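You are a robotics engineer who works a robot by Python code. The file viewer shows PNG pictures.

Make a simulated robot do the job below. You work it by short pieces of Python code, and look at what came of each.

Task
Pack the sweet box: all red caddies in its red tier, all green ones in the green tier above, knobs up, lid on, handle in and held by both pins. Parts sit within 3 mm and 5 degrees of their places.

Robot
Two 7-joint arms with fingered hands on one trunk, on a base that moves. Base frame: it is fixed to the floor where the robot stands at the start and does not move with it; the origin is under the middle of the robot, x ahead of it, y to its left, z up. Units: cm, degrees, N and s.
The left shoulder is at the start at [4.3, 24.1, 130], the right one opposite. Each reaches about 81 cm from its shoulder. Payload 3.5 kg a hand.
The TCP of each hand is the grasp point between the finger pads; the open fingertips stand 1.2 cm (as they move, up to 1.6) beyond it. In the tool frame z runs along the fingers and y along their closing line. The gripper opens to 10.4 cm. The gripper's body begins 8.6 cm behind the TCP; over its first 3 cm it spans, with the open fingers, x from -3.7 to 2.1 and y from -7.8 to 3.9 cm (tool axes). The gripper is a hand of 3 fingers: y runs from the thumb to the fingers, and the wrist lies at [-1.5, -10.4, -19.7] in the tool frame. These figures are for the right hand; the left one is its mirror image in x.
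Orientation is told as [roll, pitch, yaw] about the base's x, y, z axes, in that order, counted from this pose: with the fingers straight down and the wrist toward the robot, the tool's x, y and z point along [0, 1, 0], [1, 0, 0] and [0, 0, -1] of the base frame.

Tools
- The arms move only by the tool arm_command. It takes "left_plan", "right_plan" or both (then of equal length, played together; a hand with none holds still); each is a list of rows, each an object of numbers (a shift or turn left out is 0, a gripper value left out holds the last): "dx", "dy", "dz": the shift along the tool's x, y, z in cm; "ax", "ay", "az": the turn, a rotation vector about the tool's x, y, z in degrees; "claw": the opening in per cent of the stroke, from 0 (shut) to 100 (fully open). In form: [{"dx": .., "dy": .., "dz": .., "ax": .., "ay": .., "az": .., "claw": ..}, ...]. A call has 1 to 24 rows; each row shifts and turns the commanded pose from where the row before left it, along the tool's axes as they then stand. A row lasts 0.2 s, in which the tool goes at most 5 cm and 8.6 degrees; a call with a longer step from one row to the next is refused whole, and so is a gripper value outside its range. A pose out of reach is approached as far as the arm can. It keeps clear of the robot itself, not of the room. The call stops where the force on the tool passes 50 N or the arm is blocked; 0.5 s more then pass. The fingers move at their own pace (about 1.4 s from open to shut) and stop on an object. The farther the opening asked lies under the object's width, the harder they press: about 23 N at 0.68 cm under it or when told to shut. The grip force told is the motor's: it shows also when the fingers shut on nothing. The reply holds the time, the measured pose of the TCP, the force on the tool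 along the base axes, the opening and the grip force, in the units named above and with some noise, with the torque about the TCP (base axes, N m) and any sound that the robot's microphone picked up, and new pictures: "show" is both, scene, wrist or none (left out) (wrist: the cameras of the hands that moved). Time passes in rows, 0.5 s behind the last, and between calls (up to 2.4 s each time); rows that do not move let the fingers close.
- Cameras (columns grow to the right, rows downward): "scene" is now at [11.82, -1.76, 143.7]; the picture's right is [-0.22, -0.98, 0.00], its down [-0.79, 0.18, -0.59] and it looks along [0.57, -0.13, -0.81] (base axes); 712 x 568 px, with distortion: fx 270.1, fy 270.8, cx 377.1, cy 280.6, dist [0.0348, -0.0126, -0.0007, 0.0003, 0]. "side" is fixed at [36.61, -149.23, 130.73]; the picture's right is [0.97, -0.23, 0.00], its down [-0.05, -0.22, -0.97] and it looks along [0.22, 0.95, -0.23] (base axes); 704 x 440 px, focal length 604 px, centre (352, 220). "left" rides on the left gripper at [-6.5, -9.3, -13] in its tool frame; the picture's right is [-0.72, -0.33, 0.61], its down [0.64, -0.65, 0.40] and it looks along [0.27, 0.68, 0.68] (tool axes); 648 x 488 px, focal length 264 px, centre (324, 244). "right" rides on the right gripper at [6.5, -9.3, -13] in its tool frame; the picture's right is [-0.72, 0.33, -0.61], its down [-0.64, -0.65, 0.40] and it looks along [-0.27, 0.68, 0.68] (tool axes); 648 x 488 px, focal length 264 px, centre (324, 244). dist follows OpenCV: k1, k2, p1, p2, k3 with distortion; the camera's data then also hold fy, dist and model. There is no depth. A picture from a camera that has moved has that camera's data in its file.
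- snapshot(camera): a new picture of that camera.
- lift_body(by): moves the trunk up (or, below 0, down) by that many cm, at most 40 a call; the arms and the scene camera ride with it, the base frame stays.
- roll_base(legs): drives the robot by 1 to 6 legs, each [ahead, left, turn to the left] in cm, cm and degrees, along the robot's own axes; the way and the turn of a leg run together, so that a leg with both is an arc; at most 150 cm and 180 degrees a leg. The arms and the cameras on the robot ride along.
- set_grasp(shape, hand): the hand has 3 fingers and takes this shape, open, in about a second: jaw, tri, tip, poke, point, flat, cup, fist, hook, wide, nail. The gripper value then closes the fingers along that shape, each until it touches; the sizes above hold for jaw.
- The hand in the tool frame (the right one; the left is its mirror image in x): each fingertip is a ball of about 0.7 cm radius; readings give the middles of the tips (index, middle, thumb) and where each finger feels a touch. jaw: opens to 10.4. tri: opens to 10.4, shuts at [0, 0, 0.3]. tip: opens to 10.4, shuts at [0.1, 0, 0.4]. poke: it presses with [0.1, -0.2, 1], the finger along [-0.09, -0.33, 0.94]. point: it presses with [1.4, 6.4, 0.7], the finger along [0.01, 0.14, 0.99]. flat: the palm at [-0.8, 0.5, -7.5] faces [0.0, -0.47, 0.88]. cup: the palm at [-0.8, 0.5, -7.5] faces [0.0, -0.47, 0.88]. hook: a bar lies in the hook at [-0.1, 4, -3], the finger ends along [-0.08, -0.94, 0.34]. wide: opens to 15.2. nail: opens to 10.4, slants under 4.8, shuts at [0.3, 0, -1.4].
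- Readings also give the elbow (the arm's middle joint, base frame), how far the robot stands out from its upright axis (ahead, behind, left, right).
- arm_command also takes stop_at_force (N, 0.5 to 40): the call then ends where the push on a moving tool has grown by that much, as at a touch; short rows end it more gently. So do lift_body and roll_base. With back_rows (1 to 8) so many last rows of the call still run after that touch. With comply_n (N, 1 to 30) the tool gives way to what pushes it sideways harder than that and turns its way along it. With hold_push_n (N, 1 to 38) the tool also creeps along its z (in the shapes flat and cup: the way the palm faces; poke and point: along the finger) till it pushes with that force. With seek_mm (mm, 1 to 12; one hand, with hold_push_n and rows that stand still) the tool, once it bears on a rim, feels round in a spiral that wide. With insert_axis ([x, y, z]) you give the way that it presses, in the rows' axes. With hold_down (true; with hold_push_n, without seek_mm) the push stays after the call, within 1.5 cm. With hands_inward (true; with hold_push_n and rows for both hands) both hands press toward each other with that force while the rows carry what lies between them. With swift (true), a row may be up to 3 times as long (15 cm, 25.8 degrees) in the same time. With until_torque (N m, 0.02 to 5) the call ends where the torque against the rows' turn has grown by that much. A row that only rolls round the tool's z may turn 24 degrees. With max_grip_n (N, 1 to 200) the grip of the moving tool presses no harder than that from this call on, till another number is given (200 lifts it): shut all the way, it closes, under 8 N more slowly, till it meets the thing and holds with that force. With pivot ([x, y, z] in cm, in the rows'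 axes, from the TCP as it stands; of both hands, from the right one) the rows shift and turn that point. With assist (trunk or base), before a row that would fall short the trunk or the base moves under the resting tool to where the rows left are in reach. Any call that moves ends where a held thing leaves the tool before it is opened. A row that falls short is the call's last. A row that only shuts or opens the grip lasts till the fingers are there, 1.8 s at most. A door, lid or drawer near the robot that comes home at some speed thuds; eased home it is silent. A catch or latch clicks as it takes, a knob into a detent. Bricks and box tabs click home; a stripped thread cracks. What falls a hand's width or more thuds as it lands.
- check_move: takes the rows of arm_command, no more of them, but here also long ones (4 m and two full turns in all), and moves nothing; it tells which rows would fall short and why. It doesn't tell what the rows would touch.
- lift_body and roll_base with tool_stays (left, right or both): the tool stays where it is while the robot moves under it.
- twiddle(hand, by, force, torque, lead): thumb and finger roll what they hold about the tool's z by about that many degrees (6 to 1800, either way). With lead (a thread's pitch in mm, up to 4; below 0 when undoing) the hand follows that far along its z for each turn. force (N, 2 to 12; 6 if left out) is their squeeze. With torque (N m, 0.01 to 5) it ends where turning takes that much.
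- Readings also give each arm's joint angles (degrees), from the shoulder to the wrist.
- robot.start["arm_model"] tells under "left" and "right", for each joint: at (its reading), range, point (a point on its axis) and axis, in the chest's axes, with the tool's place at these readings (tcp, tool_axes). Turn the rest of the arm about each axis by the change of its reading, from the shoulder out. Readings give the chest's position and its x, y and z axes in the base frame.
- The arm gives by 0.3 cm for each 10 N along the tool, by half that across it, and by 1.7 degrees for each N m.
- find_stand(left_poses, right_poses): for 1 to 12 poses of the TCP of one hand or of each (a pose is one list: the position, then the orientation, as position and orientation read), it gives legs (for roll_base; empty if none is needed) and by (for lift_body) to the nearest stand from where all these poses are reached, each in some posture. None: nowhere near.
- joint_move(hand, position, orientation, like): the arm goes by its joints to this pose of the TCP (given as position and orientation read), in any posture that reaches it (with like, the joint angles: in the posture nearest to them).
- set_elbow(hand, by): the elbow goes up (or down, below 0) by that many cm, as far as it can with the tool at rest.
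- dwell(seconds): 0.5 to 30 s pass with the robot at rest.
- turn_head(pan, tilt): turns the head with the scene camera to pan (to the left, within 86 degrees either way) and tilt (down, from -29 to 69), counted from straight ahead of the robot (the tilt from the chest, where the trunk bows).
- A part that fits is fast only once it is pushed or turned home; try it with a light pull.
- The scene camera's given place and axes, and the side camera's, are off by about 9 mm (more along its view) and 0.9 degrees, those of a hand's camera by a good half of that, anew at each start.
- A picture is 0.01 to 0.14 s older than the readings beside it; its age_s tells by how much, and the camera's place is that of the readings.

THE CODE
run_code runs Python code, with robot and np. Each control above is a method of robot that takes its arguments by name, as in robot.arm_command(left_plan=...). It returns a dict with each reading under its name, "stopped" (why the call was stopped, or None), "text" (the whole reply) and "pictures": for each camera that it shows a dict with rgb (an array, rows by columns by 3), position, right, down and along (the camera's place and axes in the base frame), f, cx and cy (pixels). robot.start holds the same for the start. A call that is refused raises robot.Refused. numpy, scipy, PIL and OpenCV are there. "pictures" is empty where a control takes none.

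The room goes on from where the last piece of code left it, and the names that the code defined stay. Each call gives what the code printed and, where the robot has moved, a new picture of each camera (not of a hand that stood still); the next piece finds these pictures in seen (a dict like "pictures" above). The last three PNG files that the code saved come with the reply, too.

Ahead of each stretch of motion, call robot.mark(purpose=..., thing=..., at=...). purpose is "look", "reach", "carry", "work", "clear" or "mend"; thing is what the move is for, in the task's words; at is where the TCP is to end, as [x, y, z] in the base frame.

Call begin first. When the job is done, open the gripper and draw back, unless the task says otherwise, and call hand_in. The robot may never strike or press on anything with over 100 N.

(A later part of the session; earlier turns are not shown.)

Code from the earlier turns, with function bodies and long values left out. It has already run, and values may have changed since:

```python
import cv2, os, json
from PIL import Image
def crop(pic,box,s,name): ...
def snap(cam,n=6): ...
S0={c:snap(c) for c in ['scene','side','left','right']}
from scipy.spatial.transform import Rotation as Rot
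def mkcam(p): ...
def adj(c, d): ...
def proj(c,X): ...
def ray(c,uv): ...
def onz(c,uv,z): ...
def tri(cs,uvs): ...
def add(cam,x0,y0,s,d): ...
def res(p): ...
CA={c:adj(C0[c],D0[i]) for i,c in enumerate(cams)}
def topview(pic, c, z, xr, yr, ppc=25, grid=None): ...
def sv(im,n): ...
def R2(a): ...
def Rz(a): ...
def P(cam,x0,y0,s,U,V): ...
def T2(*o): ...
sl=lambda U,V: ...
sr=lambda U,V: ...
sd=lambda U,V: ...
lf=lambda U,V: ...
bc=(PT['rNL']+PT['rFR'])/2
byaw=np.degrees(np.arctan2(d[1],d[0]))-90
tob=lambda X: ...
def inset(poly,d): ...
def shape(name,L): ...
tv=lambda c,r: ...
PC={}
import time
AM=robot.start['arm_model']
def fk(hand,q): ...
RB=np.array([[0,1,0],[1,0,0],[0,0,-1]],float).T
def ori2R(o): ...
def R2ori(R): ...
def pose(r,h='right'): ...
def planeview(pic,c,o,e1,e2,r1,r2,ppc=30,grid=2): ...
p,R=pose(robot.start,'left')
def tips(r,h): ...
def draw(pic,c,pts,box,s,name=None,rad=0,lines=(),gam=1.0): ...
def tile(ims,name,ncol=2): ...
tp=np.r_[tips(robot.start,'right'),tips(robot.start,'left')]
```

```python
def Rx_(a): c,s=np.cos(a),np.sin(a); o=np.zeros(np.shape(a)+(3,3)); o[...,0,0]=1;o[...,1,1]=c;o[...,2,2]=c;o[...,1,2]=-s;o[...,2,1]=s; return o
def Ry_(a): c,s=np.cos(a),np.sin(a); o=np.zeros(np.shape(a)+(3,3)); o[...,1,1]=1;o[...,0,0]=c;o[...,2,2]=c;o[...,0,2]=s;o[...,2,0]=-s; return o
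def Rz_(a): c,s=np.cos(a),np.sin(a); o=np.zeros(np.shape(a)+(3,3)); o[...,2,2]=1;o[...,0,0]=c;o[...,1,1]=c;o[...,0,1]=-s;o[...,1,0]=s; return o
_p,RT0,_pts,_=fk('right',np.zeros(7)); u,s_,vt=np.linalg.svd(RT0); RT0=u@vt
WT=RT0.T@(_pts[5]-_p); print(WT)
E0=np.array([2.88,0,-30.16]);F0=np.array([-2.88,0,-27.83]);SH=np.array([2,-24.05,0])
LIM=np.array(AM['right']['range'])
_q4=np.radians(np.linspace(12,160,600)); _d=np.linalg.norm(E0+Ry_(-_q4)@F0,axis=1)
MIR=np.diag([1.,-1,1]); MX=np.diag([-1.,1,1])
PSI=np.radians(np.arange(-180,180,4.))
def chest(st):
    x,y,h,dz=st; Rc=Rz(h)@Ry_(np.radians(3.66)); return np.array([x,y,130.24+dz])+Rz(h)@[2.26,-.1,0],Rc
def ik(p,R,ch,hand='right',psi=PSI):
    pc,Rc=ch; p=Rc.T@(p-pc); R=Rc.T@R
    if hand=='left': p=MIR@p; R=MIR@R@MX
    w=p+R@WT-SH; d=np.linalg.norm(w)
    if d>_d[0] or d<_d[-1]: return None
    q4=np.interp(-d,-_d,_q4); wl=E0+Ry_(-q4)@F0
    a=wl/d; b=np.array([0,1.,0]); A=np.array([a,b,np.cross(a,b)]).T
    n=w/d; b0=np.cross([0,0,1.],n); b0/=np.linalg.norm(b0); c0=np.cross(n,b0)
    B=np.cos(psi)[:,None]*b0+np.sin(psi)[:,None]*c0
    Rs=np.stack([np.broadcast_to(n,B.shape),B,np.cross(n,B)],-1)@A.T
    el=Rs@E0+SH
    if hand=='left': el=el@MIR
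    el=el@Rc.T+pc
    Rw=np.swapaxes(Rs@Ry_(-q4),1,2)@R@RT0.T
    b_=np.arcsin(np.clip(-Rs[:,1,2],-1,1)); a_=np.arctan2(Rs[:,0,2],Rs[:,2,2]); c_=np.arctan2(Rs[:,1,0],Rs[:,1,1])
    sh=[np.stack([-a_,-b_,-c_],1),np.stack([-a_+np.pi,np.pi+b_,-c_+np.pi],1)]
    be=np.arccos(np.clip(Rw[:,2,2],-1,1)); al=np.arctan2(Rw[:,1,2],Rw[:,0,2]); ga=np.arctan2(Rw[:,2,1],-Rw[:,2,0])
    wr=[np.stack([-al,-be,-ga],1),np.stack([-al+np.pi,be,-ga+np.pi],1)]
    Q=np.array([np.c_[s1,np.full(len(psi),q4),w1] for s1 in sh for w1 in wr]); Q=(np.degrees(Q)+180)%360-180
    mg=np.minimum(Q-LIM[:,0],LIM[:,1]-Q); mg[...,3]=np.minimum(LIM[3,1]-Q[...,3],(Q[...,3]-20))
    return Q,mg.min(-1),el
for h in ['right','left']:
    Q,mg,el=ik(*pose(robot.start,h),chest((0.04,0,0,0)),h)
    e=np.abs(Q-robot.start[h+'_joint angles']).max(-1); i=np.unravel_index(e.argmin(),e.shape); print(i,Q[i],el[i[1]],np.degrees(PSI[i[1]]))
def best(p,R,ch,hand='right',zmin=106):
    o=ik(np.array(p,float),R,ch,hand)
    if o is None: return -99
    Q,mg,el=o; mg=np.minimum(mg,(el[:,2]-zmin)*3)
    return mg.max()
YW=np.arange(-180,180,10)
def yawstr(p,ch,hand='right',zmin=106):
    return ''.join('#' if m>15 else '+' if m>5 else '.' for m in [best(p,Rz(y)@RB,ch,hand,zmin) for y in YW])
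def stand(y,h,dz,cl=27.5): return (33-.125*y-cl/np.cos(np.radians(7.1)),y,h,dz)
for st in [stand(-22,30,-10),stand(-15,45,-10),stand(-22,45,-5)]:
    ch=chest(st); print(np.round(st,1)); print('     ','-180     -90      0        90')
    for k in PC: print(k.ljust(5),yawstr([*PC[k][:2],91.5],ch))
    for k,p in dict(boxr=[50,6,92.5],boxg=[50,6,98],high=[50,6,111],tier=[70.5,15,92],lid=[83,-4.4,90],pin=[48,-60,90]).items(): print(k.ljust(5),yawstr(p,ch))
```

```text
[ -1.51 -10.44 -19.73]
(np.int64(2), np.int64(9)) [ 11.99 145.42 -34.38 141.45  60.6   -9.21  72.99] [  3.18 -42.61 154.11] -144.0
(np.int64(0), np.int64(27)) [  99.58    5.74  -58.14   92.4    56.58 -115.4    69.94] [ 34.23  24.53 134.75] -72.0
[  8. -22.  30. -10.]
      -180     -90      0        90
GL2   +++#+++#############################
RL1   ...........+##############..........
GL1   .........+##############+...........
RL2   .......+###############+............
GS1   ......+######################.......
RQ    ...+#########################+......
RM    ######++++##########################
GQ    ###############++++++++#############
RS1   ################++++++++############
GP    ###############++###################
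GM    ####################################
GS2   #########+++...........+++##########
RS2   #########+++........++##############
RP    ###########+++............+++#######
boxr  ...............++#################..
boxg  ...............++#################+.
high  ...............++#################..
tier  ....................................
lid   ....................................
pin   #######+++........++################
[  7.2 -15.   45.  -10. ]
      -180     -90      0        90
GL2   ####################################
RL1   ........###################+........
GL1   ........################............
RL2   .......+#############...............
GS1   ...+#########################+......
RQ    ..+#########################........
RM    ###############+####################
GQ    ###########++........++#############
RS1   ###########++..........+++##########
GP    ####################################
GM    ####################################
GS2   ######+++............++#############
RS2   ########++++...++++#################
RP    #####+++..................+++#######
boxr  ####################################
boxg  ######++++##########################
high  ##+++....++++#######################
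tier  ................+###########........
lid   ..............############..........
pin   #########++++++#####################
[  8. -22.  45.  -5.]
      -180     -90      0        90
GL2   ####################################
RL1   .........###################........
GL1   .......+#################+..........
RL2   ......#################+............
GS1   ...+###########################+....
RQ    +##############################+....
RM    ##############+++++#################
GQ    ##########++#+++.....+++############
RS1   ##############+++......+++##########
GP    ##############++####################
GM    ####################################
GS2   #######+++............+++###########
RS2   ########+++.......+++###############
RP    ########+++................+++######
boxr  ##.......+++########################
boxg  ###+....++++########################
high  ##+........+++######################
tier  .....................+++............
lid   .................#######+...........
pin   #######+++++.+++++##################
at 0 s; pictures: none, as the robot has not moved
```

```python
def chain(a,b,r0,r1,n=5): return [np.r_[np.array(a)+(np.array(b)-np.array(a))*t,r0+(r1-r0)*t] for t in np.linspace(0,1,n)]
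def handsph(g=1.0):
    # g: half gap between tips
    s=chain((.8,-2.7,-9),(.4,-3.0-g*.2,-5.2),1.6,1.1)+chain((.4,-3.0-g*.2,-5.2),(.2,-1.6-g*.8,-2),1.0,.9)+chain((.2,-1.6-g*.8,-2),(.1,-.7-g,.4),.9,.7)
    s+=chain((1.0,2.7,-8.3),(.7,3.0+g*.4,-4.2),1.,.95)+chain((.7,3.0+g*.4,-4.2),(.1,.7+g,.4),.95,.7,7)
    s+=chain((-1.8,3.2,-8.2),(-1.8,3.6+g*.4,-4.2),1.,.95)+chain((-1.8,3.6+g*.4,-4.2),(-1.5,1+g,0),.95,.7,7)
    for x0,x1 in [(-2.4,-2.4),(-.8,-1.2),(.9,.3)]: s+=chain((x0,2.7,-8.8),(x1,-5,-11.8),1.25,1.8,7)
    ax=np.array([0,.6,.8]); e2=np.array([0,.8,-.6])
    for t in (6.2,7.8):
        for a in np.arange(0,360,30): s.append(np.r_[WT+ax*t+2.7*(np.cos(np.radians(a))*e2+[np.sin(np.radians(a)),0,0]),1.0])
    s+=[np.r_[WT,5.8],np.r_[WT+ax*3,4.2]]+chain((1,-8,-14.5),(6.5,-9.3,-13),1.2,2.0,4)
    return np.array(s)
HS=handsph()
BOX=dict(c=bc[:2].copy(),yaw=byaw,rim=93.93,post=106.0)
def boxdist(X,lo,hi):
    d=np.maximum(np.maximum(lo-X,X-hi),0); return np.linalg.norm(d,axis=-1)
def clear(p,R,rim,hs=None,split=False):
    hs=HS if hs is None else hs
    X=p+hs[:,:3]@R.T; X=np.c_[(X[:,:2]-BOX['c'])@R2(BOX['yaw']),X[:,2]]
    dp=min((boxdist(X,np.array([-2.15,a,80]),np.array([2.15,b,BOX['post']]))-hs[:,3]).min() for a,b in [(9.9,12.6),(-12.6,-9.9)])
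    dw=min((boxdist(X,np.array([a,b,80]),np.array([c,d,rim]))-hs[:,3]).min() for a,b,c,d in [(8.85,-9.55,9.55,9.55),(-9.55,-9.55,-8.85,9.55),(-9.55,8.85,9.55,9.55),(-9.55,-9.55,9.55,-8.85)])
    return (dp,dw) if split else min(dp,dw)
Lt=17.6
def layout(col,rot,L=None):
    L=L or Lt; u=L/4
    s={'La':((2/3,2),0),'Lb':((2,10/3),-90),'M':((10/3,2/3),-45),'Sw':((11/3,3),180),'Q':((3,2),0),'Si':((2,4/3),90),'P':((1.5,.5),0)}
    o={}
    for k,(c,a) in s.items():
        c=(np.array(c)-2)*u
        if col=='R': c=c*[1,-1]; a=-a
        o[k]=np.r_[R2(rot)@c,a+rot]
    return o
def slotw(s): return np.r_[BOX['c']+R2(BOX['yaw'])@s[:2],s[2]+BOX['yaw']]
def RH(yaw,roll=0): return Rz(yaw)@RB@Ry_(np.radians(roll))
for col,z,rim in [('R',92.9,93.93),('G',98.2,99.2)]:
  for rot in (0,90,180,270):
    print(col,rot,'              -180     -90      0        90')
    for k,s in layout(col,rot).items():
        w=slotw(s); cs=[min(clear(np.r_[w[:2],z+dz],RH(y),rim) for dz in (0,2,4,8)) for y in YW]
        print(k.ljust(3),str(np.round(s[:2],1)).ljust(14),''.join('#' if c>1 else '+' if c>.4 else '.' for c in cs))
```

```text
R 0               -180     -90      0        90
La  [-5.9  0. ]    ..............+++........++##+.++...
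Lb  [ 0.  -5.9]    +####+..............................
M   [5.9 5.9]      .......+............................
Sw  [ 7.3 -4.4]    ...........+........................
Q   [4.4 0. ]      ##########...+......++++++.......###
Si  [0.  2.9]      #####............+#############....#
P   [-2.2  6.6]    ..................++#+..............
R 90               -180     -90      0        90
La  [-0.  -5.9]    +####+..............................
Lb  [ 5.9 -0. ]    .......++##+.++.................+++.
M   [-5.9  5.9]    ................+...................
Sw  [4.4 7.3]      ....................................
Q   [0.  4.4]      ####.............###########++....++
Si  [-2.9  0. ]    .######+........###########.........
P   [-6.6 -2.2]    ..............+............++.......
R 180               -180     -90      0        90
La  [ 5.9 -0. ]    .......++##+.++.................+++.
Lb  [0.  5.9]      ..................+####+............
M   [-5.9 -5.9]    .........................+..........
Sw  [-7.3  4.4]    .............................+......
Q   [-4.4  0. ]    ..++++++.......#############...+....
Si  [-0.  -2.9]    #############....######............+
P   [ 2.2 -6.6]    ++#+................................
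R 270               -180     -90      0        90
La  [0.  5.9]      ..................+####+............
Lb  [-5.9  0. ]    ..............+++........++##+.++...
M   [ 5.9 -5.9]    ..................................+.
Sw  [-4.4 -7.3]    ....................................
Q   [-0.  -4.4]    ##########++....++####.............#
Si  [ 2.9 -0. ]    #########..........######+........##
P   [6.6 2.2]      .........++.....................+...
G 0               -180     -90      0        90
La  [-5.9  0. ]    ...........+###++........++#####++..
Lb  [0.  5.9]      ..+###++.........++####+............
M   [ 5.9 -5.9]    ..................................+.
Sw  [7.3 4.4]      ...........+........................
Q   [4.4 0. ]      ####################+++++++#########
Si  [ 0.  -2.9]    ####################################
P   [-2.2 -6.6]    .+#++.................++............
G 90               -180     -90      0        90
La  [-0.  -5.9]    +####+..............+###++.........+
Lb  [-5.9  0. ]    ...........+###++........++#####++..
M   [5.9 5.9]      .......+............................
Sw  [-4.4  7.3]    ....................+...............
Q   [0.  4.4]      ############################++....++
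Si  [ 2.9 -0. ]    ####################################
P   [ 6.6 -2.2]    .........++#++.................++...
G 180               -180     -90      0        90
La  [ 5.9 -0. ]    .......++#####++.............+###++.
Lb  [-0.  -5.9]    +####+..............+###++.........+
M   [-5.9  5.9]    ................+...................
Sw  [-7.3 -4.4]    .............................+......
Q   [-4.4  0. ]    ##+++++++###########################
Si  [0.  2.9]      ####################################
P   [2.2 6.6]      ....++.............+#++.............
G 270               -180     -90      0        90
La  [0.  5.9]      ..+###++.........++####+............
Lb  [ 5.9 -0. ]    .......++#####++.............+###++.
M   [-5.9 -5.9]    .........................+..........
Sw  [ 4.4 -7.3]    ..+.................................
Q   [-0.  -4.4]    ##########++....++##################
Si  [-2.9  0. ]    ####################################
P   [-6.6  2.2]    .............++............++#++....
at 0 s; pictures: none, as the robot has not moved
```

```python
robot.mark(purpose='reach',thing='red caddy',at=[63.5,-44.2,91.5])
r=robot.set_grasp(shape='tip',hand='right'); print(r['text'])
S1={c:snap(c,3) for c in ['scene','side','right']}
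p,R=pose(r)
sv(planeview(S1['side'],CA['side'],p-R[:,0]*1.0+[-.3,0,.6],R[:,1],R[:,2],(-12,10),(-17,3),40),'a.png')
crop(S1['scene'],(540,140,712,300),5,'b.png')
```

```text
clock: 0.9
left_position: [47.24, -0.39, 130.12]
left_orientation: [0.0, -0.1, 0.1]
left_force: [-0.6, 0.5, 0.8]
left_ft_torque: [-0.02, 0.01, -0.01]
left_opening: 10.38
left_grip_force: 0.0
left_shape: jaw
left_fingertips: [[-0.66, 5.74, 0.27], [1.1, 5.86, 0.41], [-0.06, -5.81, 0.21]]
left_joint angles: [100.1, 5.6, -58.4, 91.8, 57.0, -115.2, 69.9]
left_elbow: [34.28, 24.74, 135.17]
right_position: [32.92, -38.86, 114.26]
right_orientation: [0.0, 0.0, 0.1]
right_force: [0.7, -0.2, -0.1]
right_ft_torque: [0.02, -0.02, 0.02]
right_opening: 10.31
right_grip_force: 0.0
right_shape: tip
right_fingertips: [[0.03, 5.73, 0.3], [-0.9, -0.32, -4.34], [0.0, -5.89, 0.16]]
right_joint angles: [12.0, 145.6, -34.5, 141.2, 61.9, -8.9, 71.7]
right_elbow: [3.0, -42.28, 154.02]
trunk travel left (down, up): [-39.6, 35.8]
robot x, y, heading: [0.04, 0.01, 0.0]
stands out: [54.9, 24.0, 31.1, 49.7]
chest position: [2.3, -0.1, 130.24]
chest axes: [[0.998, 0.0, -0.0638], [0.0, 1.0, 0.0], [0.0638, 0.0, 0.998]]
head pan, tilt: [-12.6, 54.2]
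at 1 s; pictures: scene, side, a.png, b.png
```

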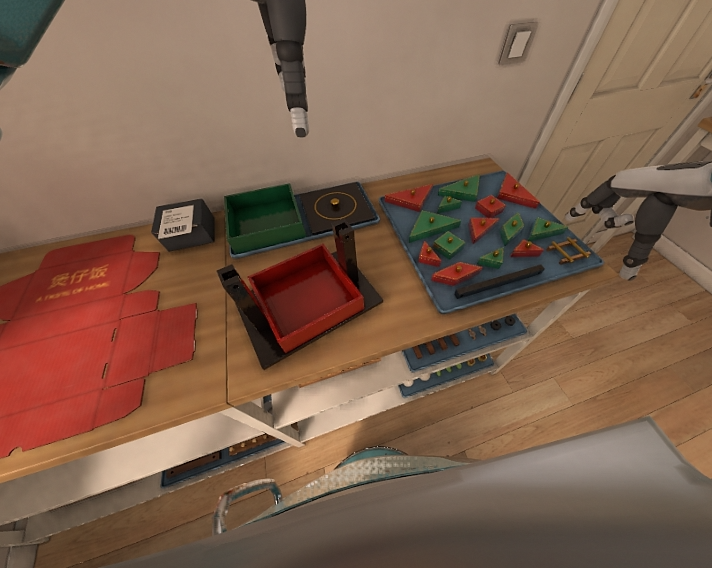

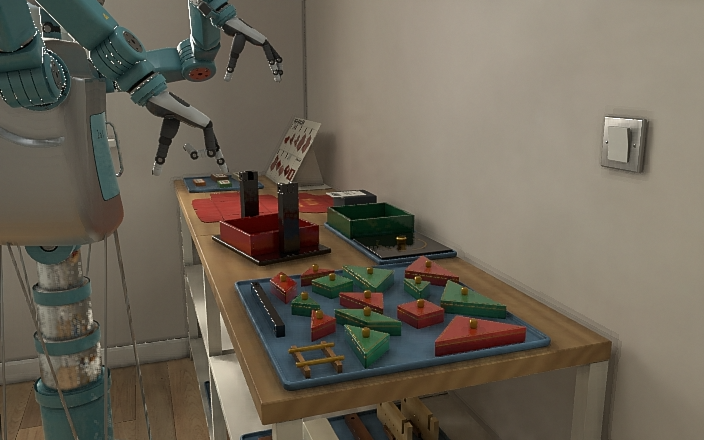

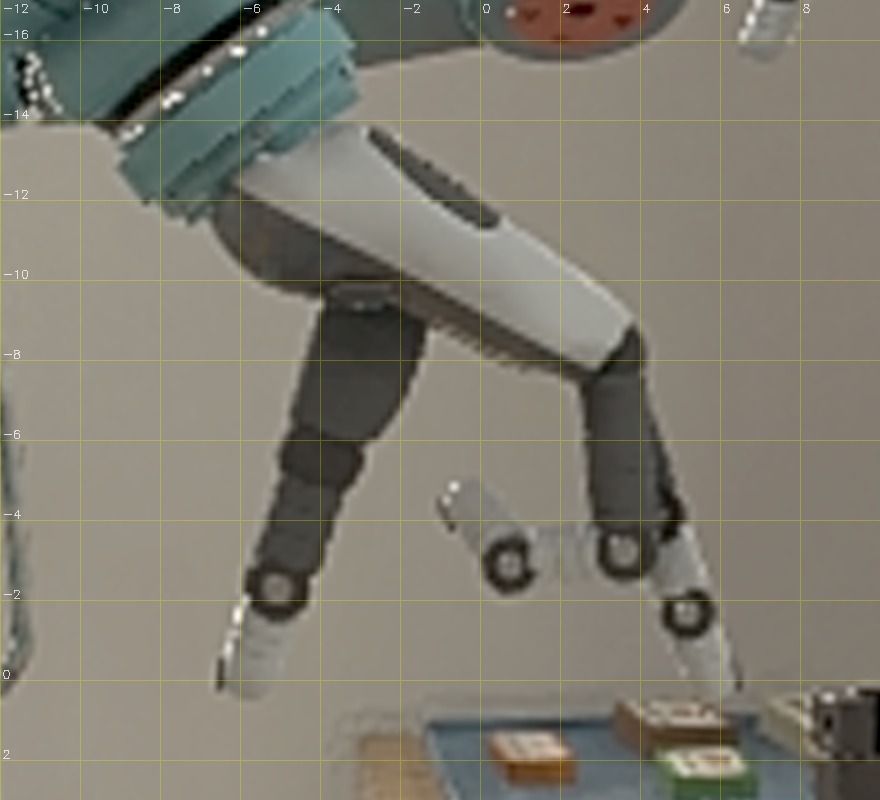

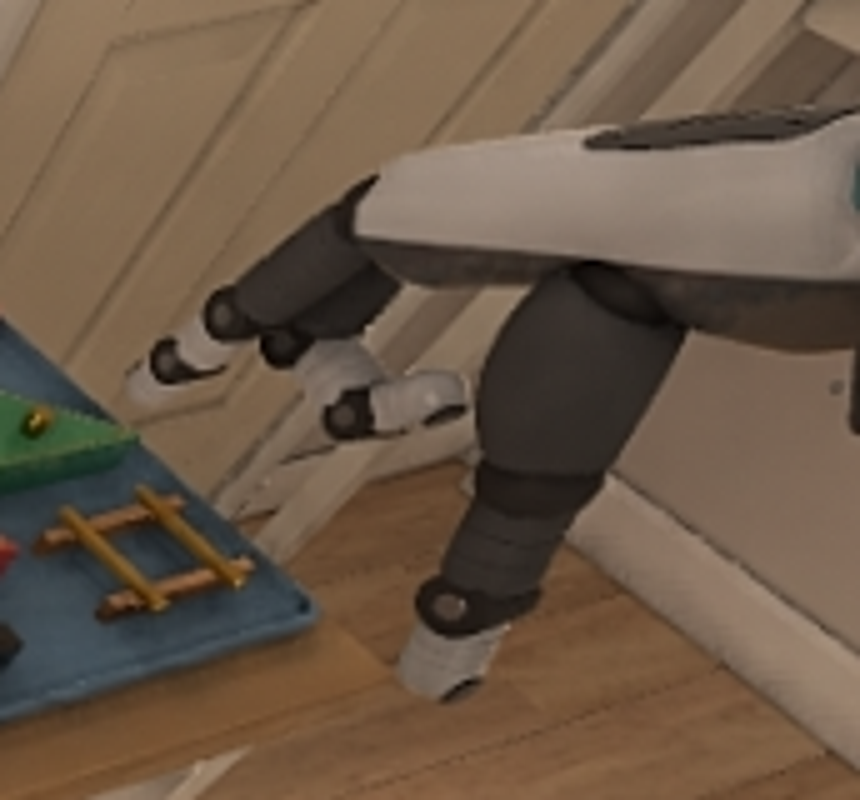

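```python
def handsph(g=.95):
    s=chain((.8,-2.7,-9),(.4,-2.7-g*.3,-5.2),1.6,1.1)+chain((.4,-2.7-g*.3,-5.2),(.2,-1.5-g*.8,-2),1.0,.9)+chain((.2,-1.5-g*.8,-2),(.1,-.7-g,.35),.85,.7)
    s+=chain((1.2,2.7,-8.3),(.7,2.6+g*.4,-3.9),1.,.9)+chain((.7,2.6+g*.4,-3.9),(.1,.7+g,.35),.85,.7,7)
    s+=chain((-1.8,3.2,-8.2),(-1.8,3.6,-3.2),1.,.9)+chain((-1.8,3.6,-3.2),(-1.4,.7,-2.9),.85,.8,4)+chain((-1.4,.7,-2.9),(-.9,-.3,-4.3),.8,.7,3)
    for x0,x1 in [(-1.8,-2.0),(-.3,-1.2),(1.1,.3)]: s+=chain((x0,2.7,-8.6),(x1,-5,-11.6),1.1,1.8,7)
    ax=np.array([0,.6,.8]); e2=np.array([0,.8,-.6])
    for t in (6.2,7.6):
        for a in np.arange(0,360,30): s.append(np.r_[WT+ax*t+2.6*(np.cos(np.radians(a))*e2+[np.sin(np.radians(a)),0,0]),1.0])
    s+=[np.r_[WT,5.6],np.r_[WT+ax*3,4.0]]+chain((1,-8,-14.5),(6.5,-9.3,-13),1.2,2.0,4)
    return np.array(s)
HS=handsph()
ROLLS=[0,10,-10,20,-20]
YW=np.arange(-180,180,10)
PIN=np.array([.1,0,.38])
CL={}
for col,z,rim in [('R',92.6,93.93),('G',97.9,99.2)]:
  for rot in (0,90,180,270):
    print(col,rot,'              -180     -90      0        90')
    for k,s in layout(col,rot).items():
        w=slotw(s); cs=np.array([[min(clear(np.r_[w[:2],z+dz]-RH(y,ro)@PIN,RH(y,ro),rim) for dz in (0,2,4,8)) for y in YW] for ro in ROLLS]); CL[col,rot,k]=cs
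        print(k.ljust(3),str(np.round(s[:2],1)).ljust(14),''.join('#' if c[0]>.8 else '+' if c[0]>.45 else 'a' if c[1]>.45 else 'b' if c[2]>.45 else 'A' if c[3]>.45 else 'B' if c[4]>.45 else '.' for c in cs.T))
```

```text
R 0               -180     -90      0        90
La  [-5.9  0. ]    ....B++++#bAAa+#++B....a+####++##bAA
Lb  [ 0.  -5.9]    #####+aaa.........b++bbbBBB.....Aaaa
M   [5.9 5.9]      B....a+++B.............+++a....B++++
Sw  [ 7.3 -4.4]    ..........a+a.......................
Q   [4.4 0. ]      ##########bb+#b.AAa+#####+ba..AAa###
Si  [0.  2.9]      #####bbBB......Aa+#############aaaa#
P   [-2.2  6.6]    bbbbBB..........Aa+##+aa..........bb
R 90               -180     -90      0        90
La  [-0.  -5.9]    #####+aaa.........b++bbbBBB.....Aaaa
Lb  [ 5.9 -0. ]    B....a+####++##bAA....B++++#bAAa+#++
M   [-5.9  5.9]    ....B.........a+++.....a++a....B+++.
Sw  [4.4 7.3]      .BBb...............Aaa..............
Q   [0.  4.4]      ####+bbBB......Aa#############++++##
Si  [-2.9  0. ]    a######+bbB..AAa###########bbb+...AA
P   [-6.6 -2.2]    .......b+###aa+...........a+#bb.....
R 180               -180     -90      0        90
La  [ 5.9 -0. ]    B....a+####++##bAA....B++++#bAAa+#++
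Lb  [0.  5.9]      b++bbbBBB.....Aaaa#####+aaa.........
M   [-5.9 -5.9]    .....+++a....B++++B....a+++B........
Sw  [-7.3  4.4]    ............................a+a.....
Q   [-4.4  0. ]    a+#####+ba..AAa#############bb+#b.AA
Si  [-0.  -2.9]    #############aaaa######bbBB......Aa+
P   [ 2.2 -6.6]    +##+aa..........bbbbbbBB..........Aa
R 270               -180     -90      0        90
La  [0.  5.9]      b++bbbBBB.....Aaaa#####+aaa.........
Lb  [-5.9  0. ]    ....B++++#bAAa+#++B....a+####++##bAA
M   [ 5.9 -5.9]    .....a++a....B+++.....B.........a+++
Sw  [-4.4 -7.3]    .Aaa...............BBb..............
Q   [-0.  -4.4]    ############++++######+bbBB......Aa#
Si  [ 2.9 -0. ]    #########bbb+...AAa######+bbB..AAa##
P   [6.6 2.2]      ........a+#bb............b+###aa+...
G 0               -180     -90      0        90
La  [-5.9  0. ]    ....B++#########++B....a+########++a
Lb  [0.  5.9]      b+#####++B....aaa+######+aa........B
M   [ 5.9 -5.9]    .....a++a....B+++a....B++++B....a+++
Sw  [7.3 4.4]      ..........a+a...............+++.....
Q   [4.4 0. ]      ####################################
Si  [ 0.  -2.9]    ####################################
P   [-2.2 -6.6]    a+##+a............Bbb##+B.........Aa
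G 90               -180     -90      0        90
La  [-0.  -5.9]    ######+aa........Bb+#####++B....aaa+
Lb  [-5.9  0. ]    ....B++#########++B....a+########++a
M   [5.9 5.9]      B....a+++B....a++a.....+++a....B++++
Sw  [-4.4  7.3]    .+++...............a+a..............
Q   [0.  4.4]      ##############################++++##
Si  [ 2.9 -0. ]    ####################################
P   [ 6.6 -2.2]    .......Aa+###+a..........b+#####+B..
G 180               -180     -90      0        90
La  [ 5.9 -0. ]    B....a+########++a....B++#########++
Lb  [-0.  -5.9]    ######+aa........Bb+#####++B....aaa+
M   [-5.9  5.9]    ....B++++B....a+++.....a++a....B+++a
Sw  [-7.3 -4.4]    ..........+++...............a+a.....
Q   [-4.4  0. ]    ####################################
Si  [0.  2.9]      ####################################
P   [2.2 6.6]      Bbb##+B.........Aaa+##+a............
G 270               -180     -90      0        90
La  [0.  5.9]      b+#####++B....aaa+######+aa........B
Lb  [ 5.9 -0. ]    B....a+########++a....B++#########++
M   [-5.9 -5.9]    .....+++a....B++++B....a+++B....a++a
Sw  [ 4.4 -7.3]    .a+a...............+++..............
Q   [-0.  -4.4]    ############++++####################
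Si  [-2.9  0. ]    ####################################
P   [-6.6  2.2]    .......b+#####+B.........Aa+###+a...
at 1 s; pictures: none, as the robot has not moved
```

```python
PS2=np.radians(np.arange(-170,-20,6.))
def marg(p,R,ch,hand='right',zmin=106,psi=PS2,full=False):
    o=ik(np.array(p,float),R,ch,hand,psi)
    if o is None: return None if full else -99
    Q,mg,el=o; Q=Q[:2]; mg=np.minimum(mg[:2],(el[:,2]-zmin)*3); mg=np.minimum(mg,90-Q[...,1])
    e=(el-ch[0])@ch[1]; ey=-e[:,1] if hand=='right' else e[:,1]
    mg=np.minimum(mg,3*np.maximum(ey-20,e[:,0]-22))
    return (Q,mg,el) if full else mg.max()
RED=[k for k in PC if k[0]=='R']; GRN=[k for k in PC if k[0]=='G']
def tables(st,col):
    ch=chest(st); T={}
    for k in (RED if col=='R' else GRN): T[k]=np.array([min(marg([*PC[k][:2],z],RH(y),ch) for z in (91,99)) for y in YW])
    T['box']=np.array([min(marg([*(BOX['c']+[0,3]),z],RH(y),ch,zmin=110) for z in ((93 if col=='R' else 98),111)) for y in YW])
    return T
def options(Tp,Tb,col,rot,k,sk,ref=30):
    s=slotw(layout(col,rot)[sk]); sym={'Q':(0,90,180,270),'P':(0,180)}.get(k[1],(0,)); out=[]
    c=CL[col,rot,sk][:3].max(0); c0=CL[col,rot,sk][0]
    for a in sym:
        d=(s[2]+a-PC[k][2]+180)%360-180
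        for dd in (d,d-360*np.sign(d)):
            for i,y in enumerate(YW):
                y0=y-dd
                if c[i]<.45 or not -150<y0<170 or y<-60: continue
                m=min(Tb[i],np.interp(y0,YW,Tp[k]))
                out.append((min(m,25)-abs(dd)*.01-(3 if c0[i]<.45 else 0)+min(c[i],1),m,y0,y,dd,c[i],c0[i]))
    return max(out) if out else (-99,-99,0,0,0,0,0)
def solve(Tp,Tb,col,rot):
    o={}
    for t in 'MQP': o[col+t]=(t,options(Tp,Tb,col,rot,col+t,t))
    for t,sl_ in (('L',('La','Lb')),('S',('Sw','Si'))):
        c=[{col+t+'1':(a,options(Tp,Tb,col,rot,col+t+'1',a)),col+t+'2':(b,options(Tp,Tb,col,rot,col+t+'2',b))} for a,b in (sl_,sl_[::-1])]
        o.update(max(c,key=lambda d:sorted(v[1][0] for v in d.values())))
    return o
t0=time.time(); RES={'R':[],'G':[]}; TB={}
for y in (-10,-18,-26,-34):
  for h in (7,20,33,46):
    for dz in (0,-8,-16):
      st=stand(y,h,dz)
      for col in 'RG':
        T=TB[y,h,dz,col]=tables(st,col)
        for rot in (0,90,180,270):
            o=solve(T,T['box'],col,rot); v=sorted(x[1][0] for x in o.values())
            RES[col].append((sum(np.clip(x,-10,15) for x in v),(y,h,dz),rot,o))
print(time.time()-t0)
for col in 'RG':
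    for sc,st,rot,o in sorted(RES[col],key=lambda x:-x[0])[:8]:
        print(col,round(sc),st,rot,' '.join('%s>%s[m%d %d>%d]'%(k,s,v[1],v[2],v[3]) for k,(s,v) in o.items()))
```

```text
14.618372440338135
R 105 (-10, 33, 0) 180 RM>M[m18 104>-40] RQ>Q[m29 22>70] RP>P[m25 104>20] RL1>Lb[m27 -53>50] RL2>La[m19 -43>60] RS1>Si[m19 164>170] RS2>Sw[m20 79>110]
R 105 (-18, 20, -8) 90 RM>M[m20 -55>70] RQ>Q[m24 -57>80] RP>P[m17 94>100] RL1>Lb[m23 36>50] RL2>La[m18 16>30] RS1>Si[m26 164>80] RS2>Sw[m18 89>30]
R 105 (-18, 33, 0) 90 RM>M[m23 14>140] RQ>Q[m27 62>20] RP>P[m21 114>120] RL1>Lb[m31 46>60] RL2>La[m27 6>20] RS1>Si[m27 164>80] RS2>Sw[m22 79>20]
R 105 (-26, 33, 0) 90 RM>M[m17 -65>60] RQ>Q[m27 32>80] RP>P[m20 -95>90] RL1>Lb[m27 56>70] RL2>La[m24 36>50] RS1>Si[m27 164>80] RS2>Sw[m17 89>30]
R 104 (-18, 46, 0) 90 RM>M[m18 34>160] RQ>Q[m30 62>20] RP>P[m18 134>-40] RL1>Lb[m28 56>70] RL2>La[m29 6>20] RS1>Si[m28 114>30] RS2>Sw[m17 79>20]
R 104 (-18, 20, 0) 180 RM>M[m16 -135>80] RQ>Q[m25 32>80] RP>P[m17 114>30] RL1>Lb[m19 -23>80] RL2>La[m25 -23>80] RS1>Si[m24 54>60] RS2>Sw[m22 69>100]
R 104 (-10, 20, -8) 180 RM>M[m14 124>-20] RQ>Q[m25 -77>60] RP>P[m17 84>0] RL1>Lb[m31 -33>70] RL2>La[m20 -33>70] RS1>Si[m15 34>40] RS2>Sw[m19 79>110]
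R 103 (-26, 33, 0) 180 RM>M[m17 -145>70] RQ>Q[m27 32>80] RP>P[m17 114>30] RL1>Lb[m26 -43>60] RL2>La[m27 -13>90] RS1>Si[m15 54>60] RS2>Sw[m22 79>110]
G 105 (-10, 20, -8) 0 GM>M[m15 7>-20] GQ>Q[m24 134>80] GP>P[m20 -29>50] GL1>Lb[m23 -34>60] GL2>La[m30 99>110] GS1>Sw[m25 -75>120] GS2>Si[m20 85>0]
G 105 (-10, 33, 0) 0 GM>M[m21 7>-20] GQ>Q[m29 74>110] GP>P[m24 -49>30] GL1>Lb[m27 -44>50] GL2>La[m28 89>100] GS1>Sw[m24 -85>110] GS2>Si[m22 85>0]
G 105 (-10, 33, 0) 180 GM>M[m23 7>160] GQ>Q[m29 74>110] GP>P[m24 -49>30] GL1>La[m21 -24>-20] GL2>Lb[m26 69>170] GS1>Sw[m16 -75>-60] GS2>Si[m22 75>170]
G 105 (-10, 33, 0) 270 GM>M[m22 -72>170] GQ>Q[m29 74>110] GP>P[m24 -49>120] GL1>La[m27 -44>50] GL2>Lb[m26 -20>170] GS1>Si[m28 44>60] GS2>Sw[m21 95>10]
G 105 (-10, 46, 0) 180 GM>M[m20 7>160] GQ>Q[m23 94>130] GP>P[m17 -69>10] GL1>La[m21 -24>-20] GL2>Lb[m28 69>170] GS1>Sw[m15 -75>-60] GS2>Si[m17 75>170]
G 105 (-18, 20, 0) 0 GM>M[m23 77>50] GQ>Q[m26 54>90] GP>P[m24 -29>50] GL1>Lb[m22 -34>60] GL2>La[m27 69>80] GS1>Si[m27 -25>80] GS2>Sw[m24 95>100]
G 105 (-18, 20, -8) 0 GM>M[m17 77>50] GQ>Q[m27 134>80] GP>P[m17 -29>50] GL1>Lb[m26 -34>60] GL2>La[m27 69>80] GS1>Sw[m20 -85>110] GS2>Si[m19 165>80]
G 105 (-18, 33, 0) 0 GM>M[m24 77>50] GQ>Q[m27 84>120] GP>P[m20 -49>30] GL1>Lb[m30 -44>50] GL2>La[m29 99>110] GS1>Si[m28 -15>90] GS2>Sw[m25 105>110]
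at 1 s; pictures: none, as the robot has not moved
```

```python
def ystr(p,ch,b,zmin=106,psi=PS2,Rf=RH):
    s=''
    for y in np.arange(-180,181,10):
        o=marg(p,Rf(y),ch,zmin=zmin,full=True,psi=psi); m=-99 if o is None else o[1][b].max()
        s+='#' if m>20 else '+' if m>8 else '.'
    return s
for st in [stand(-13,30,-5)]:
    ch=chest(st); print(np.round(st,1), ch[0]+ch[1]@SH); print('     ','-180     -90      0        90       180 '*2)
    pts={k:[*PC[k][:2],91.5] for k in PC}; pts.update(boxr=[50,6,92.5],boxg=[50,6,98],high=[52,0,112],tier=[70.5,15,92],lid=[83,-4.4,90],pin=[48,-60,90],pin2=[48,-64,90],bar=[44,-40,89])
    for k,p in pts.items(): print(k.ljust(5),ystr(p,ch,0),' ',ystr(p,ch,1))
for k in ['RM','boxr']:
  for y in (-60,0,60,120):
    Q,mg,el=marg(pts[k],RH(y),ch,full=True)
    for b in (0,1):
        i=mg[b].argmax(); print(k,y,b,round(np.degrees(PS2[i])),Q[b,i].round(),el[i].round(),mg[b,i].round())
```

```text
[  6.9 -13.   30.   -5. ] [ 22.67 -31.79 125.11]
      -180     -90      0        90       180 -180     -90      0        90       180 
GL2   +......+++########++#############++++   ++++++++########++++#+.+#########++++
RL1   ...........+############+............   ...........+########+.##+............
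GL1   ...........##########+...............   ...........#######++++...............
RL2   ..........+########+.................   ..........+##+##+.++.................
GS1   .......+##################+..........   .......+#######++##++.+###+..........
RQ    .....+###++##############+...........   .....+###+++++++##+.+####+...........
RM    +.....+++++++################++++#+++   ++++++++++++++++++#+.++######++++#+++
GQ    ##+++.....++++++++++++###############   ####+++++++++++++++++++.+############
RS1   ####++......++++++++++++##+##########   ########++++++++++++++++.++##########
GP    .....+.+++++###++++++++#####+++++++..   ++++++.++++++++++++++++#####+++++++++
GM    ..+..+++++##++++++++++#####+.........   +++..+++++++++++++.+++#####+.......++
GS2   +++++..............++++++++#####+++++   ++++++.............++.+++++#####+++++
RS2   ........++++++++++++++++++++##+++++..   ......+.++++++.+++..++++++++##+++++..
RP    +#####+++...............+++######++++   +######+++++............+++######++++
boxr  #+.........++++######################   #+.......++++++############++########
boxg  ##+++......++++######################   ##+++....++++++############++########
high  +++.......+++++#####################+   #+++....+++++++###########+.+########
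tier  .....................................   .....................................
lid   .....................................   .....................................
pin   ........++++++++++++++++++++++++++...   .++.+++++++...+++..+++++++++++++++++.
pin2  ++++++++++++++++++++++++++++++++++..+   ++++++++++++.+++..+++++++++++++++++++
bar   ++++++++...............+++++++++##+++   +++++++++..............+++++++++##+++
RM -60 0 -80 [ -6.  71.  -3. 112.  33. -99. 111.] [ 38. -56. 115.] 16.0
RM -60 1 -80 [  -6.   71.   -3.  112. -147.   99.  -69.] [ 38. -56. 115.] 16.0
RM 0 0 -80 [-46.  61.  38. 115.  42. -56.  45.] [ 29. -60. 115.] 20.0
RM 0 1 -80 [ -46.   61.   38.  115. -138.   56. -135.] [ 29. -60. 115.] 20.0
RM 60 0 -74 [-32.  63.  35.  90.  97. -62. -53.] [ 32. -58. 114.] 24.0
RM 60 1 -74 [-32.  63.  35.  90. -83.  62. 127.] [ 32. -58. 114.] 24.0
RM 120 0 -80 [  28.   72.  -26.   58.  110.  -96. -114.] [ 43. -53. 116.] 18.0
RM 120 1 -80 [ 28.  72. -26.  58. -70.  96.  66.] [ 43. -53. 116.] 18.0
boxr -60 0 -128 [  98.  -11. -127.   64.  100.  -93.  161.] [ 44. -10. 126.] 11.0
boxr -60 1 -116 [  93.   -8. -118.   64.  -90.  100.  -19.] [ 45. -11. 123.] 15.0
boxr 0 0 -110 [  94.    9. -115.   99.   55.  -87.  129.] [ 50. -19. 124.] 28.0
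boxr 0 1 -110 [  94.    9. -115.   99. -125.   87.  -51.] [ 50. -19. 124.] 28.0
boxr 60 0 -98 [  85.   31. -105.  108.   42.  -54.   66.] [ 53. -30. 120.] 36.0
boxr 60 1 -110 [  95.   28. -118.  108. -138.   47. -104.] [ 53. -28. 125.] 26.0
boxr 120 0 -98 [  85.   29. -102.   85.  111.  -45.  -47.] [ 52. -29. 120.] 43.0
boxr 120 1 -98 [  85.   29. -102.   85.  -69.   45.  133.] [ 52. -29. 120.] 39.0
at 1 s; pictures: none, as the robot has not moved
```

```python
for st in [stand(-18,22,-3),stand(-22,22,-3),stand(-18,15,-5)]:
    ch=chest(st); print(np.round(st,1), ch[0]+ch[1]@SH); print('     ','-180     -90      0        90       180 '*2)
    for k,p in pts.items(): 
        if k not in('tier','lid'): print(k.ljust(5),ystr(p,ch,0),' ',ystr(p,ch,1))
    for col in 'RG':
        T=tables(st,col)
        for rot in (0,90,180,270):
            o=solve(T,T['box'],col,rot)
            print(col,rot,' '.join('%s>%s[m%d %d>%d c%.1f/%.1f]'%(k,s,v[1],v[2],v[3],v[5],v[6]) for k,(s,v) in o.items()))
```

```text
36>50 c0.6/0.5] RL2>La[m17 6>20 c2.1/0.5] RS1>Si[m28 164>80 c3.3/1.1] RS2>Sw[m20 89>30 c0.5/0.2]
R 180 RM>M[m13 -145>70 c0.7/0.7] RQ>Q[m24 42>90 c2.4/1.1] RP>P[m20 114>30 c0.7/-1.4] RL1>Lb[m24 -33>70 c0.7/0.2] RL2>La[m27 -33>70 c1.2/0.6] RS1>Si[m20 54>60 c1.5/-0.4] RS2>Sw[m24 79>110 c0.8/0.6]
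R 270 RM>M[m0 34>-20 c0.5/0.5] RQ>Q[m23 -7>40 c2.6/0.7] RP>P[m22 104>110 c0.9/0.8] RL1>La[m24 -33>70 c0.7/0.2] RL2>Lb[m-99 166>90 c1.4/1.4] RS1>Sw[m13 24>30 c0.5/-0.2] RS2>Si[m11 169>20 c2.4/2.3]
G 0 GM>M[m21 77>50 c0.6/0.5] GQ>Q[m30 134>80 c2.1/1.6] GP>P[m22 -29>50 c0.7/0.5] GL1>Lb[m27 -44>50 c1.2/0.8] GL2>La[m30 69>80 c1.4/1.1] GS1>Si[m30 -25>80 c3.1/2.4] GS2>Sw[m23 105>110 c0.8/0.8]
G 90 GM>M[m23 7>70 c0.7/0.5] GQ>Q[m30 134>80 c1.9/1.6] GP>P[m21 90>80 c0.7/0.6] GL1>Lb[m17 -54>130 c1.6/1.3] GL2>La[m27 -40>60 c1.2/0.9] GS1>Si[m22 -75>120 c3.6/3.3] GS2>Sw[m11 -74>20 c0.8/0.6]
G 180 GM>M[m13 -72>80 c0.5/0.3] GQ>Q[m30 134>80 c2.8/2.5] GP>P[m20 -39>40 c0.8/0.6] GL1>La[m6 -14>-10 c0.5/0.3] GL2>Lb[m27 -40>60 c1.2/0.9] GS1>Si[m10 74>0 c4.6/3.9] GS2>Sw[m11 -74>110 c0.8/0.6]
G 270 GM>M[m6 107>-10 c0.6/0.5] GQ>Q[m30 134>80 c2.0/1.9] GP>P[m19 100>90 c1.0/0.7] GL1>La[m27 -44>50 c1.2/0.8] GL2>Lb[m21 -70>120 c2.0/1.8] GS1>Si[m30 54>70 c3.6/3.6] GS2>Sw[m21 115>30 c0.5/0.5]
[  8. -22.  22.  -3.] [ 21.03 -42.8  127.11]
      -180     -90      0        90       180 -180     -90      0        90       180 
GL2   ......++++#####################+.....   ......++###############++######+.....
RL1   ..............+########+.............   ..............+######.++.............
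GL1   ............+#########+..............   ............+######++#+..............
RL2   .........+############...............   .........+########++##...............
GS1   .........+################+..........   .........+###########++###+..........
RQ    ......+####################..........   ......+#########+###++#####..........
RM    ++......+++########################++   ++++#++#########++++#+++############+
GQ    ###++......++########################   #####++++########+++++##++###########
RS1   ####++.....+++#######################   #########+########+++++##++##########
GP    +......+++##+######################++   #++++#######+++++++#+.+##############
GM    ......++++++#################+++#+++.   #+++#++++++++++++##+.+#######+++###+#
GS2   ####+++.....+++......+++#############   ######+++++++++......++.+############
RS2   +#++.....++++++++++++##########++++++   +###++++++++++....+++.+########++++++
RP    ######+++.....+++......++++##########   ###########++++++......++++##########
boxr  ...................+++########++.....   ...................+++####++##++.....
boxg  ..................+++##########+.....   ..................+++#####++###+.....
high  ...............+++###############+...   ...............+++########++#####+...
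pin   +++.....++++++++++++++++++######+++++   ++++++++++++.....+++++++++######+++++
pin2  +......+++++++++++++++++++#####++++++   ++++++++++++....++..++++++#####++++++
bar   ########+++.............++++#########   #########+++............++++#########
R 0 RM>M[m20 34>70 c0.7/0.5] RQ>Q[m20 22>70 c1.9/0.6] RP>P[m18 134>50 c0.5/-0.0] RL1>Lb[m-99 96>20 c2.1/0.5] RL2>La[m-99 166>90 c1.4/1.4] RS1>Sw[m-99 0>0 c0.0/0.0] RS2>Si[m18 109>50 c3.7/3.7]
R 90 RM>M[m20 -55>70 c0.7/0.5] RQ>Q[m20 32>80 c1.6/1.6] RP>P[m17 94>100 c0.9/0.9] RL1>Lb[m18 36>50 c0.6/0.5] RL2>La[m15 26>40 c1.4/-0.6] RS1>Si[m20 164>80 c3.3/1.1] RS2>Sw[m12 89>30 c0.5/0.2]
R 180 RM>M[m14 -135>80 c0.6/0.5] RQ>Q[m20 32>80 c2.1/2.1] RP>P[m12 114>30 c0.7/-1.4] RL1>Lb[m20 -23>80 c0.5/0.1] RL2>La[m20 -23>80 c1.3/0.6] RS1>Si[m19 54>60 c1.5/-0.4] RS2>Sw[m17 69>100 c0.5/0.3]
R 270 RM>M[m-99 24>-30 c0.7/0.7] RQ>Q[m19 12>60 c0.8/-1.0] RP>P[m17 94>100 c1.3/1.3] RL1>La[m20 -23>80 c0.5/0.1] RL2>Lb[m-99 166>90 c1.4/1.4] RS1>Sw[m12 24>30 c0.5/-0.2] RS2>Si[m13 -140>70 c2.2/0.6]
G 0 GM>M[m20 87>60 c0.9/0.8] GQ>Q[m22 134>80 c2.1/1.6] GP>P[m19 -29>50 c0.7/0.5] GL1>Lb[m21 -34>60 c0.9/0.5] GL2>La[m22 69>80 c1.4/1.1] GS1>Si[m22 -25>80 c3.1/2.4] GS2>Sw[m19 95>100 c0.5/0.5]
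G 90 GM>M[m22 7>70 c0.7/0.5] GQ>Q[m22 134>80 c1.9/1.6] GP>P[m22 90>80 c0.7/0.6] GL1>Lb[m-37 -64>120 c1.9/1.7] GL2>La[m22 -20>80 c0.6/0.5] GS1>Si[m16 -85>110 c3.5/3.5] GS2>Sw[m9 -74>20 c0.8/0.6]
G 180 GM>M[m7 -82>70 c0.7/0.5] GQ>Q[m22 134>80 c2.8/2.5] GP>P[m16 -39>40 c0.8/0.6] GL1>La[m-5 -14>-10 c0.5/0.3] GL2>Lb[m22 -20>80 c0.6/0.5] GS1>Si[m0 74>0 c4.6/3.9] GS2>Sw[m12 -74>110 c0.8/0.6]
G 270 GM>M[m12 167>50 c0.5/0.4] GQ>Q[m22 134>80 c2.0/1.9] GP>P[m20 100>90 c1.0/0.7] GL1>La[m21 -34>60 c0.9/0.5] GL2>Lb[m17 -90>100 c1.9/1.4] GS1>Si[m22 64>80 c3.9/3.9] GS2>Sw[m13 115>30 c0.5/0.5]
[  7.5 -18.   15.   -5. ] [ 17.9  -40.23 125.11]
      -180     -90      0        90       180 -180     -90      0        90       180 
GL2   .......++####################+.......   .......++##############.#####+.......
RL1   ...............++####+...............   ...............++###.+...............
GL1   ..............+####++................   ..............+###+.+................
RL2   ...........+#######+.................   ...........+#####+++.................
GS1   ..........+##############............   ..........+##########.###............
RQ    ........#################+...........   ........############.####+...........
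RM    ......+++#######################+....   .+++++++############++.+########+....
GQ    #+++......++#########################   ##+++++#++########++###+.############
RS1   ##+++......++########################   ###+++++###########+++##+.###########
GP    ......++#######+++#############++++..   ++++++#######+++++#+..+########++++++
GM    ....+++##+++#################++......   +++++#+##+++++++##+.+########++....++
GS2   ###++......++++++++++++#++###########   ######+++++++++++.++++..++###########
RS2   +++.....++++++++++++##########++####+   ##+++++++++++++++++++.+#######++#####
RP    #####+++.....++++.....++++###########   #########++++++++.....+++.+##########
boxr  ..................++++########++.....   ..................++++####++##++.....
boxg  ..................++++########++.....   ..................++++####++##++.....
high  ...............+++###############+...   ...............+++#######+++#####+...
pin   +......+++++++++++++++++#####++++++++   ++++++++++++++.+++++++++#####++++++++
pin2  .......++++#++++++++++######++++++++.   ++++++.+++++++++++++++######+++++++++
bar   ######+++..............++++##########   #######+++++............+++##########
R 0 RM>M[m19 34>70 c0.7/0.5] RQ>Q[m19 22>70 c1.9/0.6] RP>P[m17 134>50 c0.5/-0.0] RL1>Lb[m-99 96>20 c2.1/0.5] RL2>La[m-99 166>90 c1.4/1.4] RS1>Sw[m-99 0>0 c0.0/0.0] RS2>Si[m18 149>90 c2.5/1.5]
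R 90 RM>M[m19 -55>70 c0.7/0.5] RQ>Q[m19 22>70 c1.7/1.7] RP>P[m18 84>90 c0.7/0.7] RL1>Lb[m-57 36>50 c0.6/0.5] RL2>La[m8 6>20 c2.1/0.5] RS1>Si[m19 154>70 c3.3/2.1] RS2>Sw[m12 89>30 c0.5/0.2]
R 180 RM>M[m12 -135>80 c0.6/0.5] RQ>Q[m19 22>70 c2.2/2.2] RP>P[m12 114>30 c0.7/-1.4] RL1>Lb[m14 -23>80 c0.5/0.1] RL2>La[m19 -33>70 c1.2/0.6] RS1>Si[m19 54>60 c1.5/-0.4] RS2>Sw[m16 69>100 c0.5/0.3]
R 270 RM>M[m-13 34>-20 c0.5/0.5] RQ>Q[m19 12>60 c0.8/-1.0] RP>P[m18 84>90 c1.0/1.0] RL1>La[m14 -23>80 c0.5/0.1] RL2>Lb[m-99 166>90 c1.4/1.4] RS1>Sw[m12 24>30 c0.5/-0.2] RS2>Si[m10 -140>70 c2.2/0.6]
G 0 GM>M[m18 87>60 c0.9/0.8] GQ>Q[m20 44>80 c2.1/1.6] GP>P[m18 -29>50 c0.7/0.5] GL1>Lb[m20 -34>60 c0.9/0.5] GL2>La[m20 69>80 c1.4/1.1] GS1>Si[m20 -25>80 c3.1/2.4] GS2>Sw[m17 95>100 c0.5/0.5]
G 90 GM>M[m20 7>70 c0.7/0.5] GQ>Q[m20 44>80 c1.9/1.6] GP>P[m20 90>80 c0.7/0.6] GL1>La[m-99 145>60 c1.2/0.9] GL2>Lb[m20 69>80 c1.4/1.1] GS1>Si[m8 -75>120 c3.6/3.3] GS2>Sw[m9 -74>20 c0.8/0.6]
G 180 GM>M[m15 -92>60 c0.8/0.6] GQ>Q[m20 44>80 c2.8/2.5] GP>P[m15 -39>40 c0.8/0.6] GL1>La[m-3 -14>-10 c0.5/0.3] GL2>Lb[m20 -30>70 c0.9/0.7] GS1>Si[m-3 64>-10 c4.3/3.6] GS2>Sw[m13 -74>110 c0.8/0.6]
G 270 GM>M[m3 167>50 c0.5/0.4] GQ>Q[m20 44>80 c2.0/1.9] GP>P[m19 100>90 c1.0/0.7] GL1>La[m20 -34>60 c0.9/0.5] GL2>Lb[m17 -90>100 c1.9/1.4] GS1>Si[m20 54>70 c3.6/3.6] GS2>Sw[m12 115>30 c0.5/0.5]
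at 1 s; pictures: none, as the robot has not moved
```

```python
crop(S0['left'],(500,360,648,488),5,'a.png')
crop(S0['scene'],(200,320,540,540),4,'b.png')
for z in (15,25,35): print(z,[onz(CA['scene'],u,z)[:2] for u in [(350,455),(380,446),(408,455)]],[onz(CA['left'],u,z)[:2] for u in [(562,484),(585,463),(615,456),(646,458)]])
```

```text
15 [array([23.49,  6.19]), array([23.85, -6.09]), array([ 18.54, -16.27])] [array([21.19, 10.39]), array([23.28,  1.18]), array([22.28, -6.6 ]), array([ 19.78, -12.38])]
25 [array([22.6 ,  5.57]), array([22.93, -5.76]), array([ 18.04, -15.15])] [array([22.51,  9.02]), array([24.43,  0.53]), array([23.51, -6.64]), array([ 21.2 , -11.96])]
35 [array([21.71,  4.94]), array([22.01, -5.43]), array([ 17.53, -14.02])] [array([23.83,  7.66]), array([25.58, -0.11]), array([24.74, -6.67]), array([ 22.63, -11.55])]
at 1 s; pictures: a.png, b.png
```

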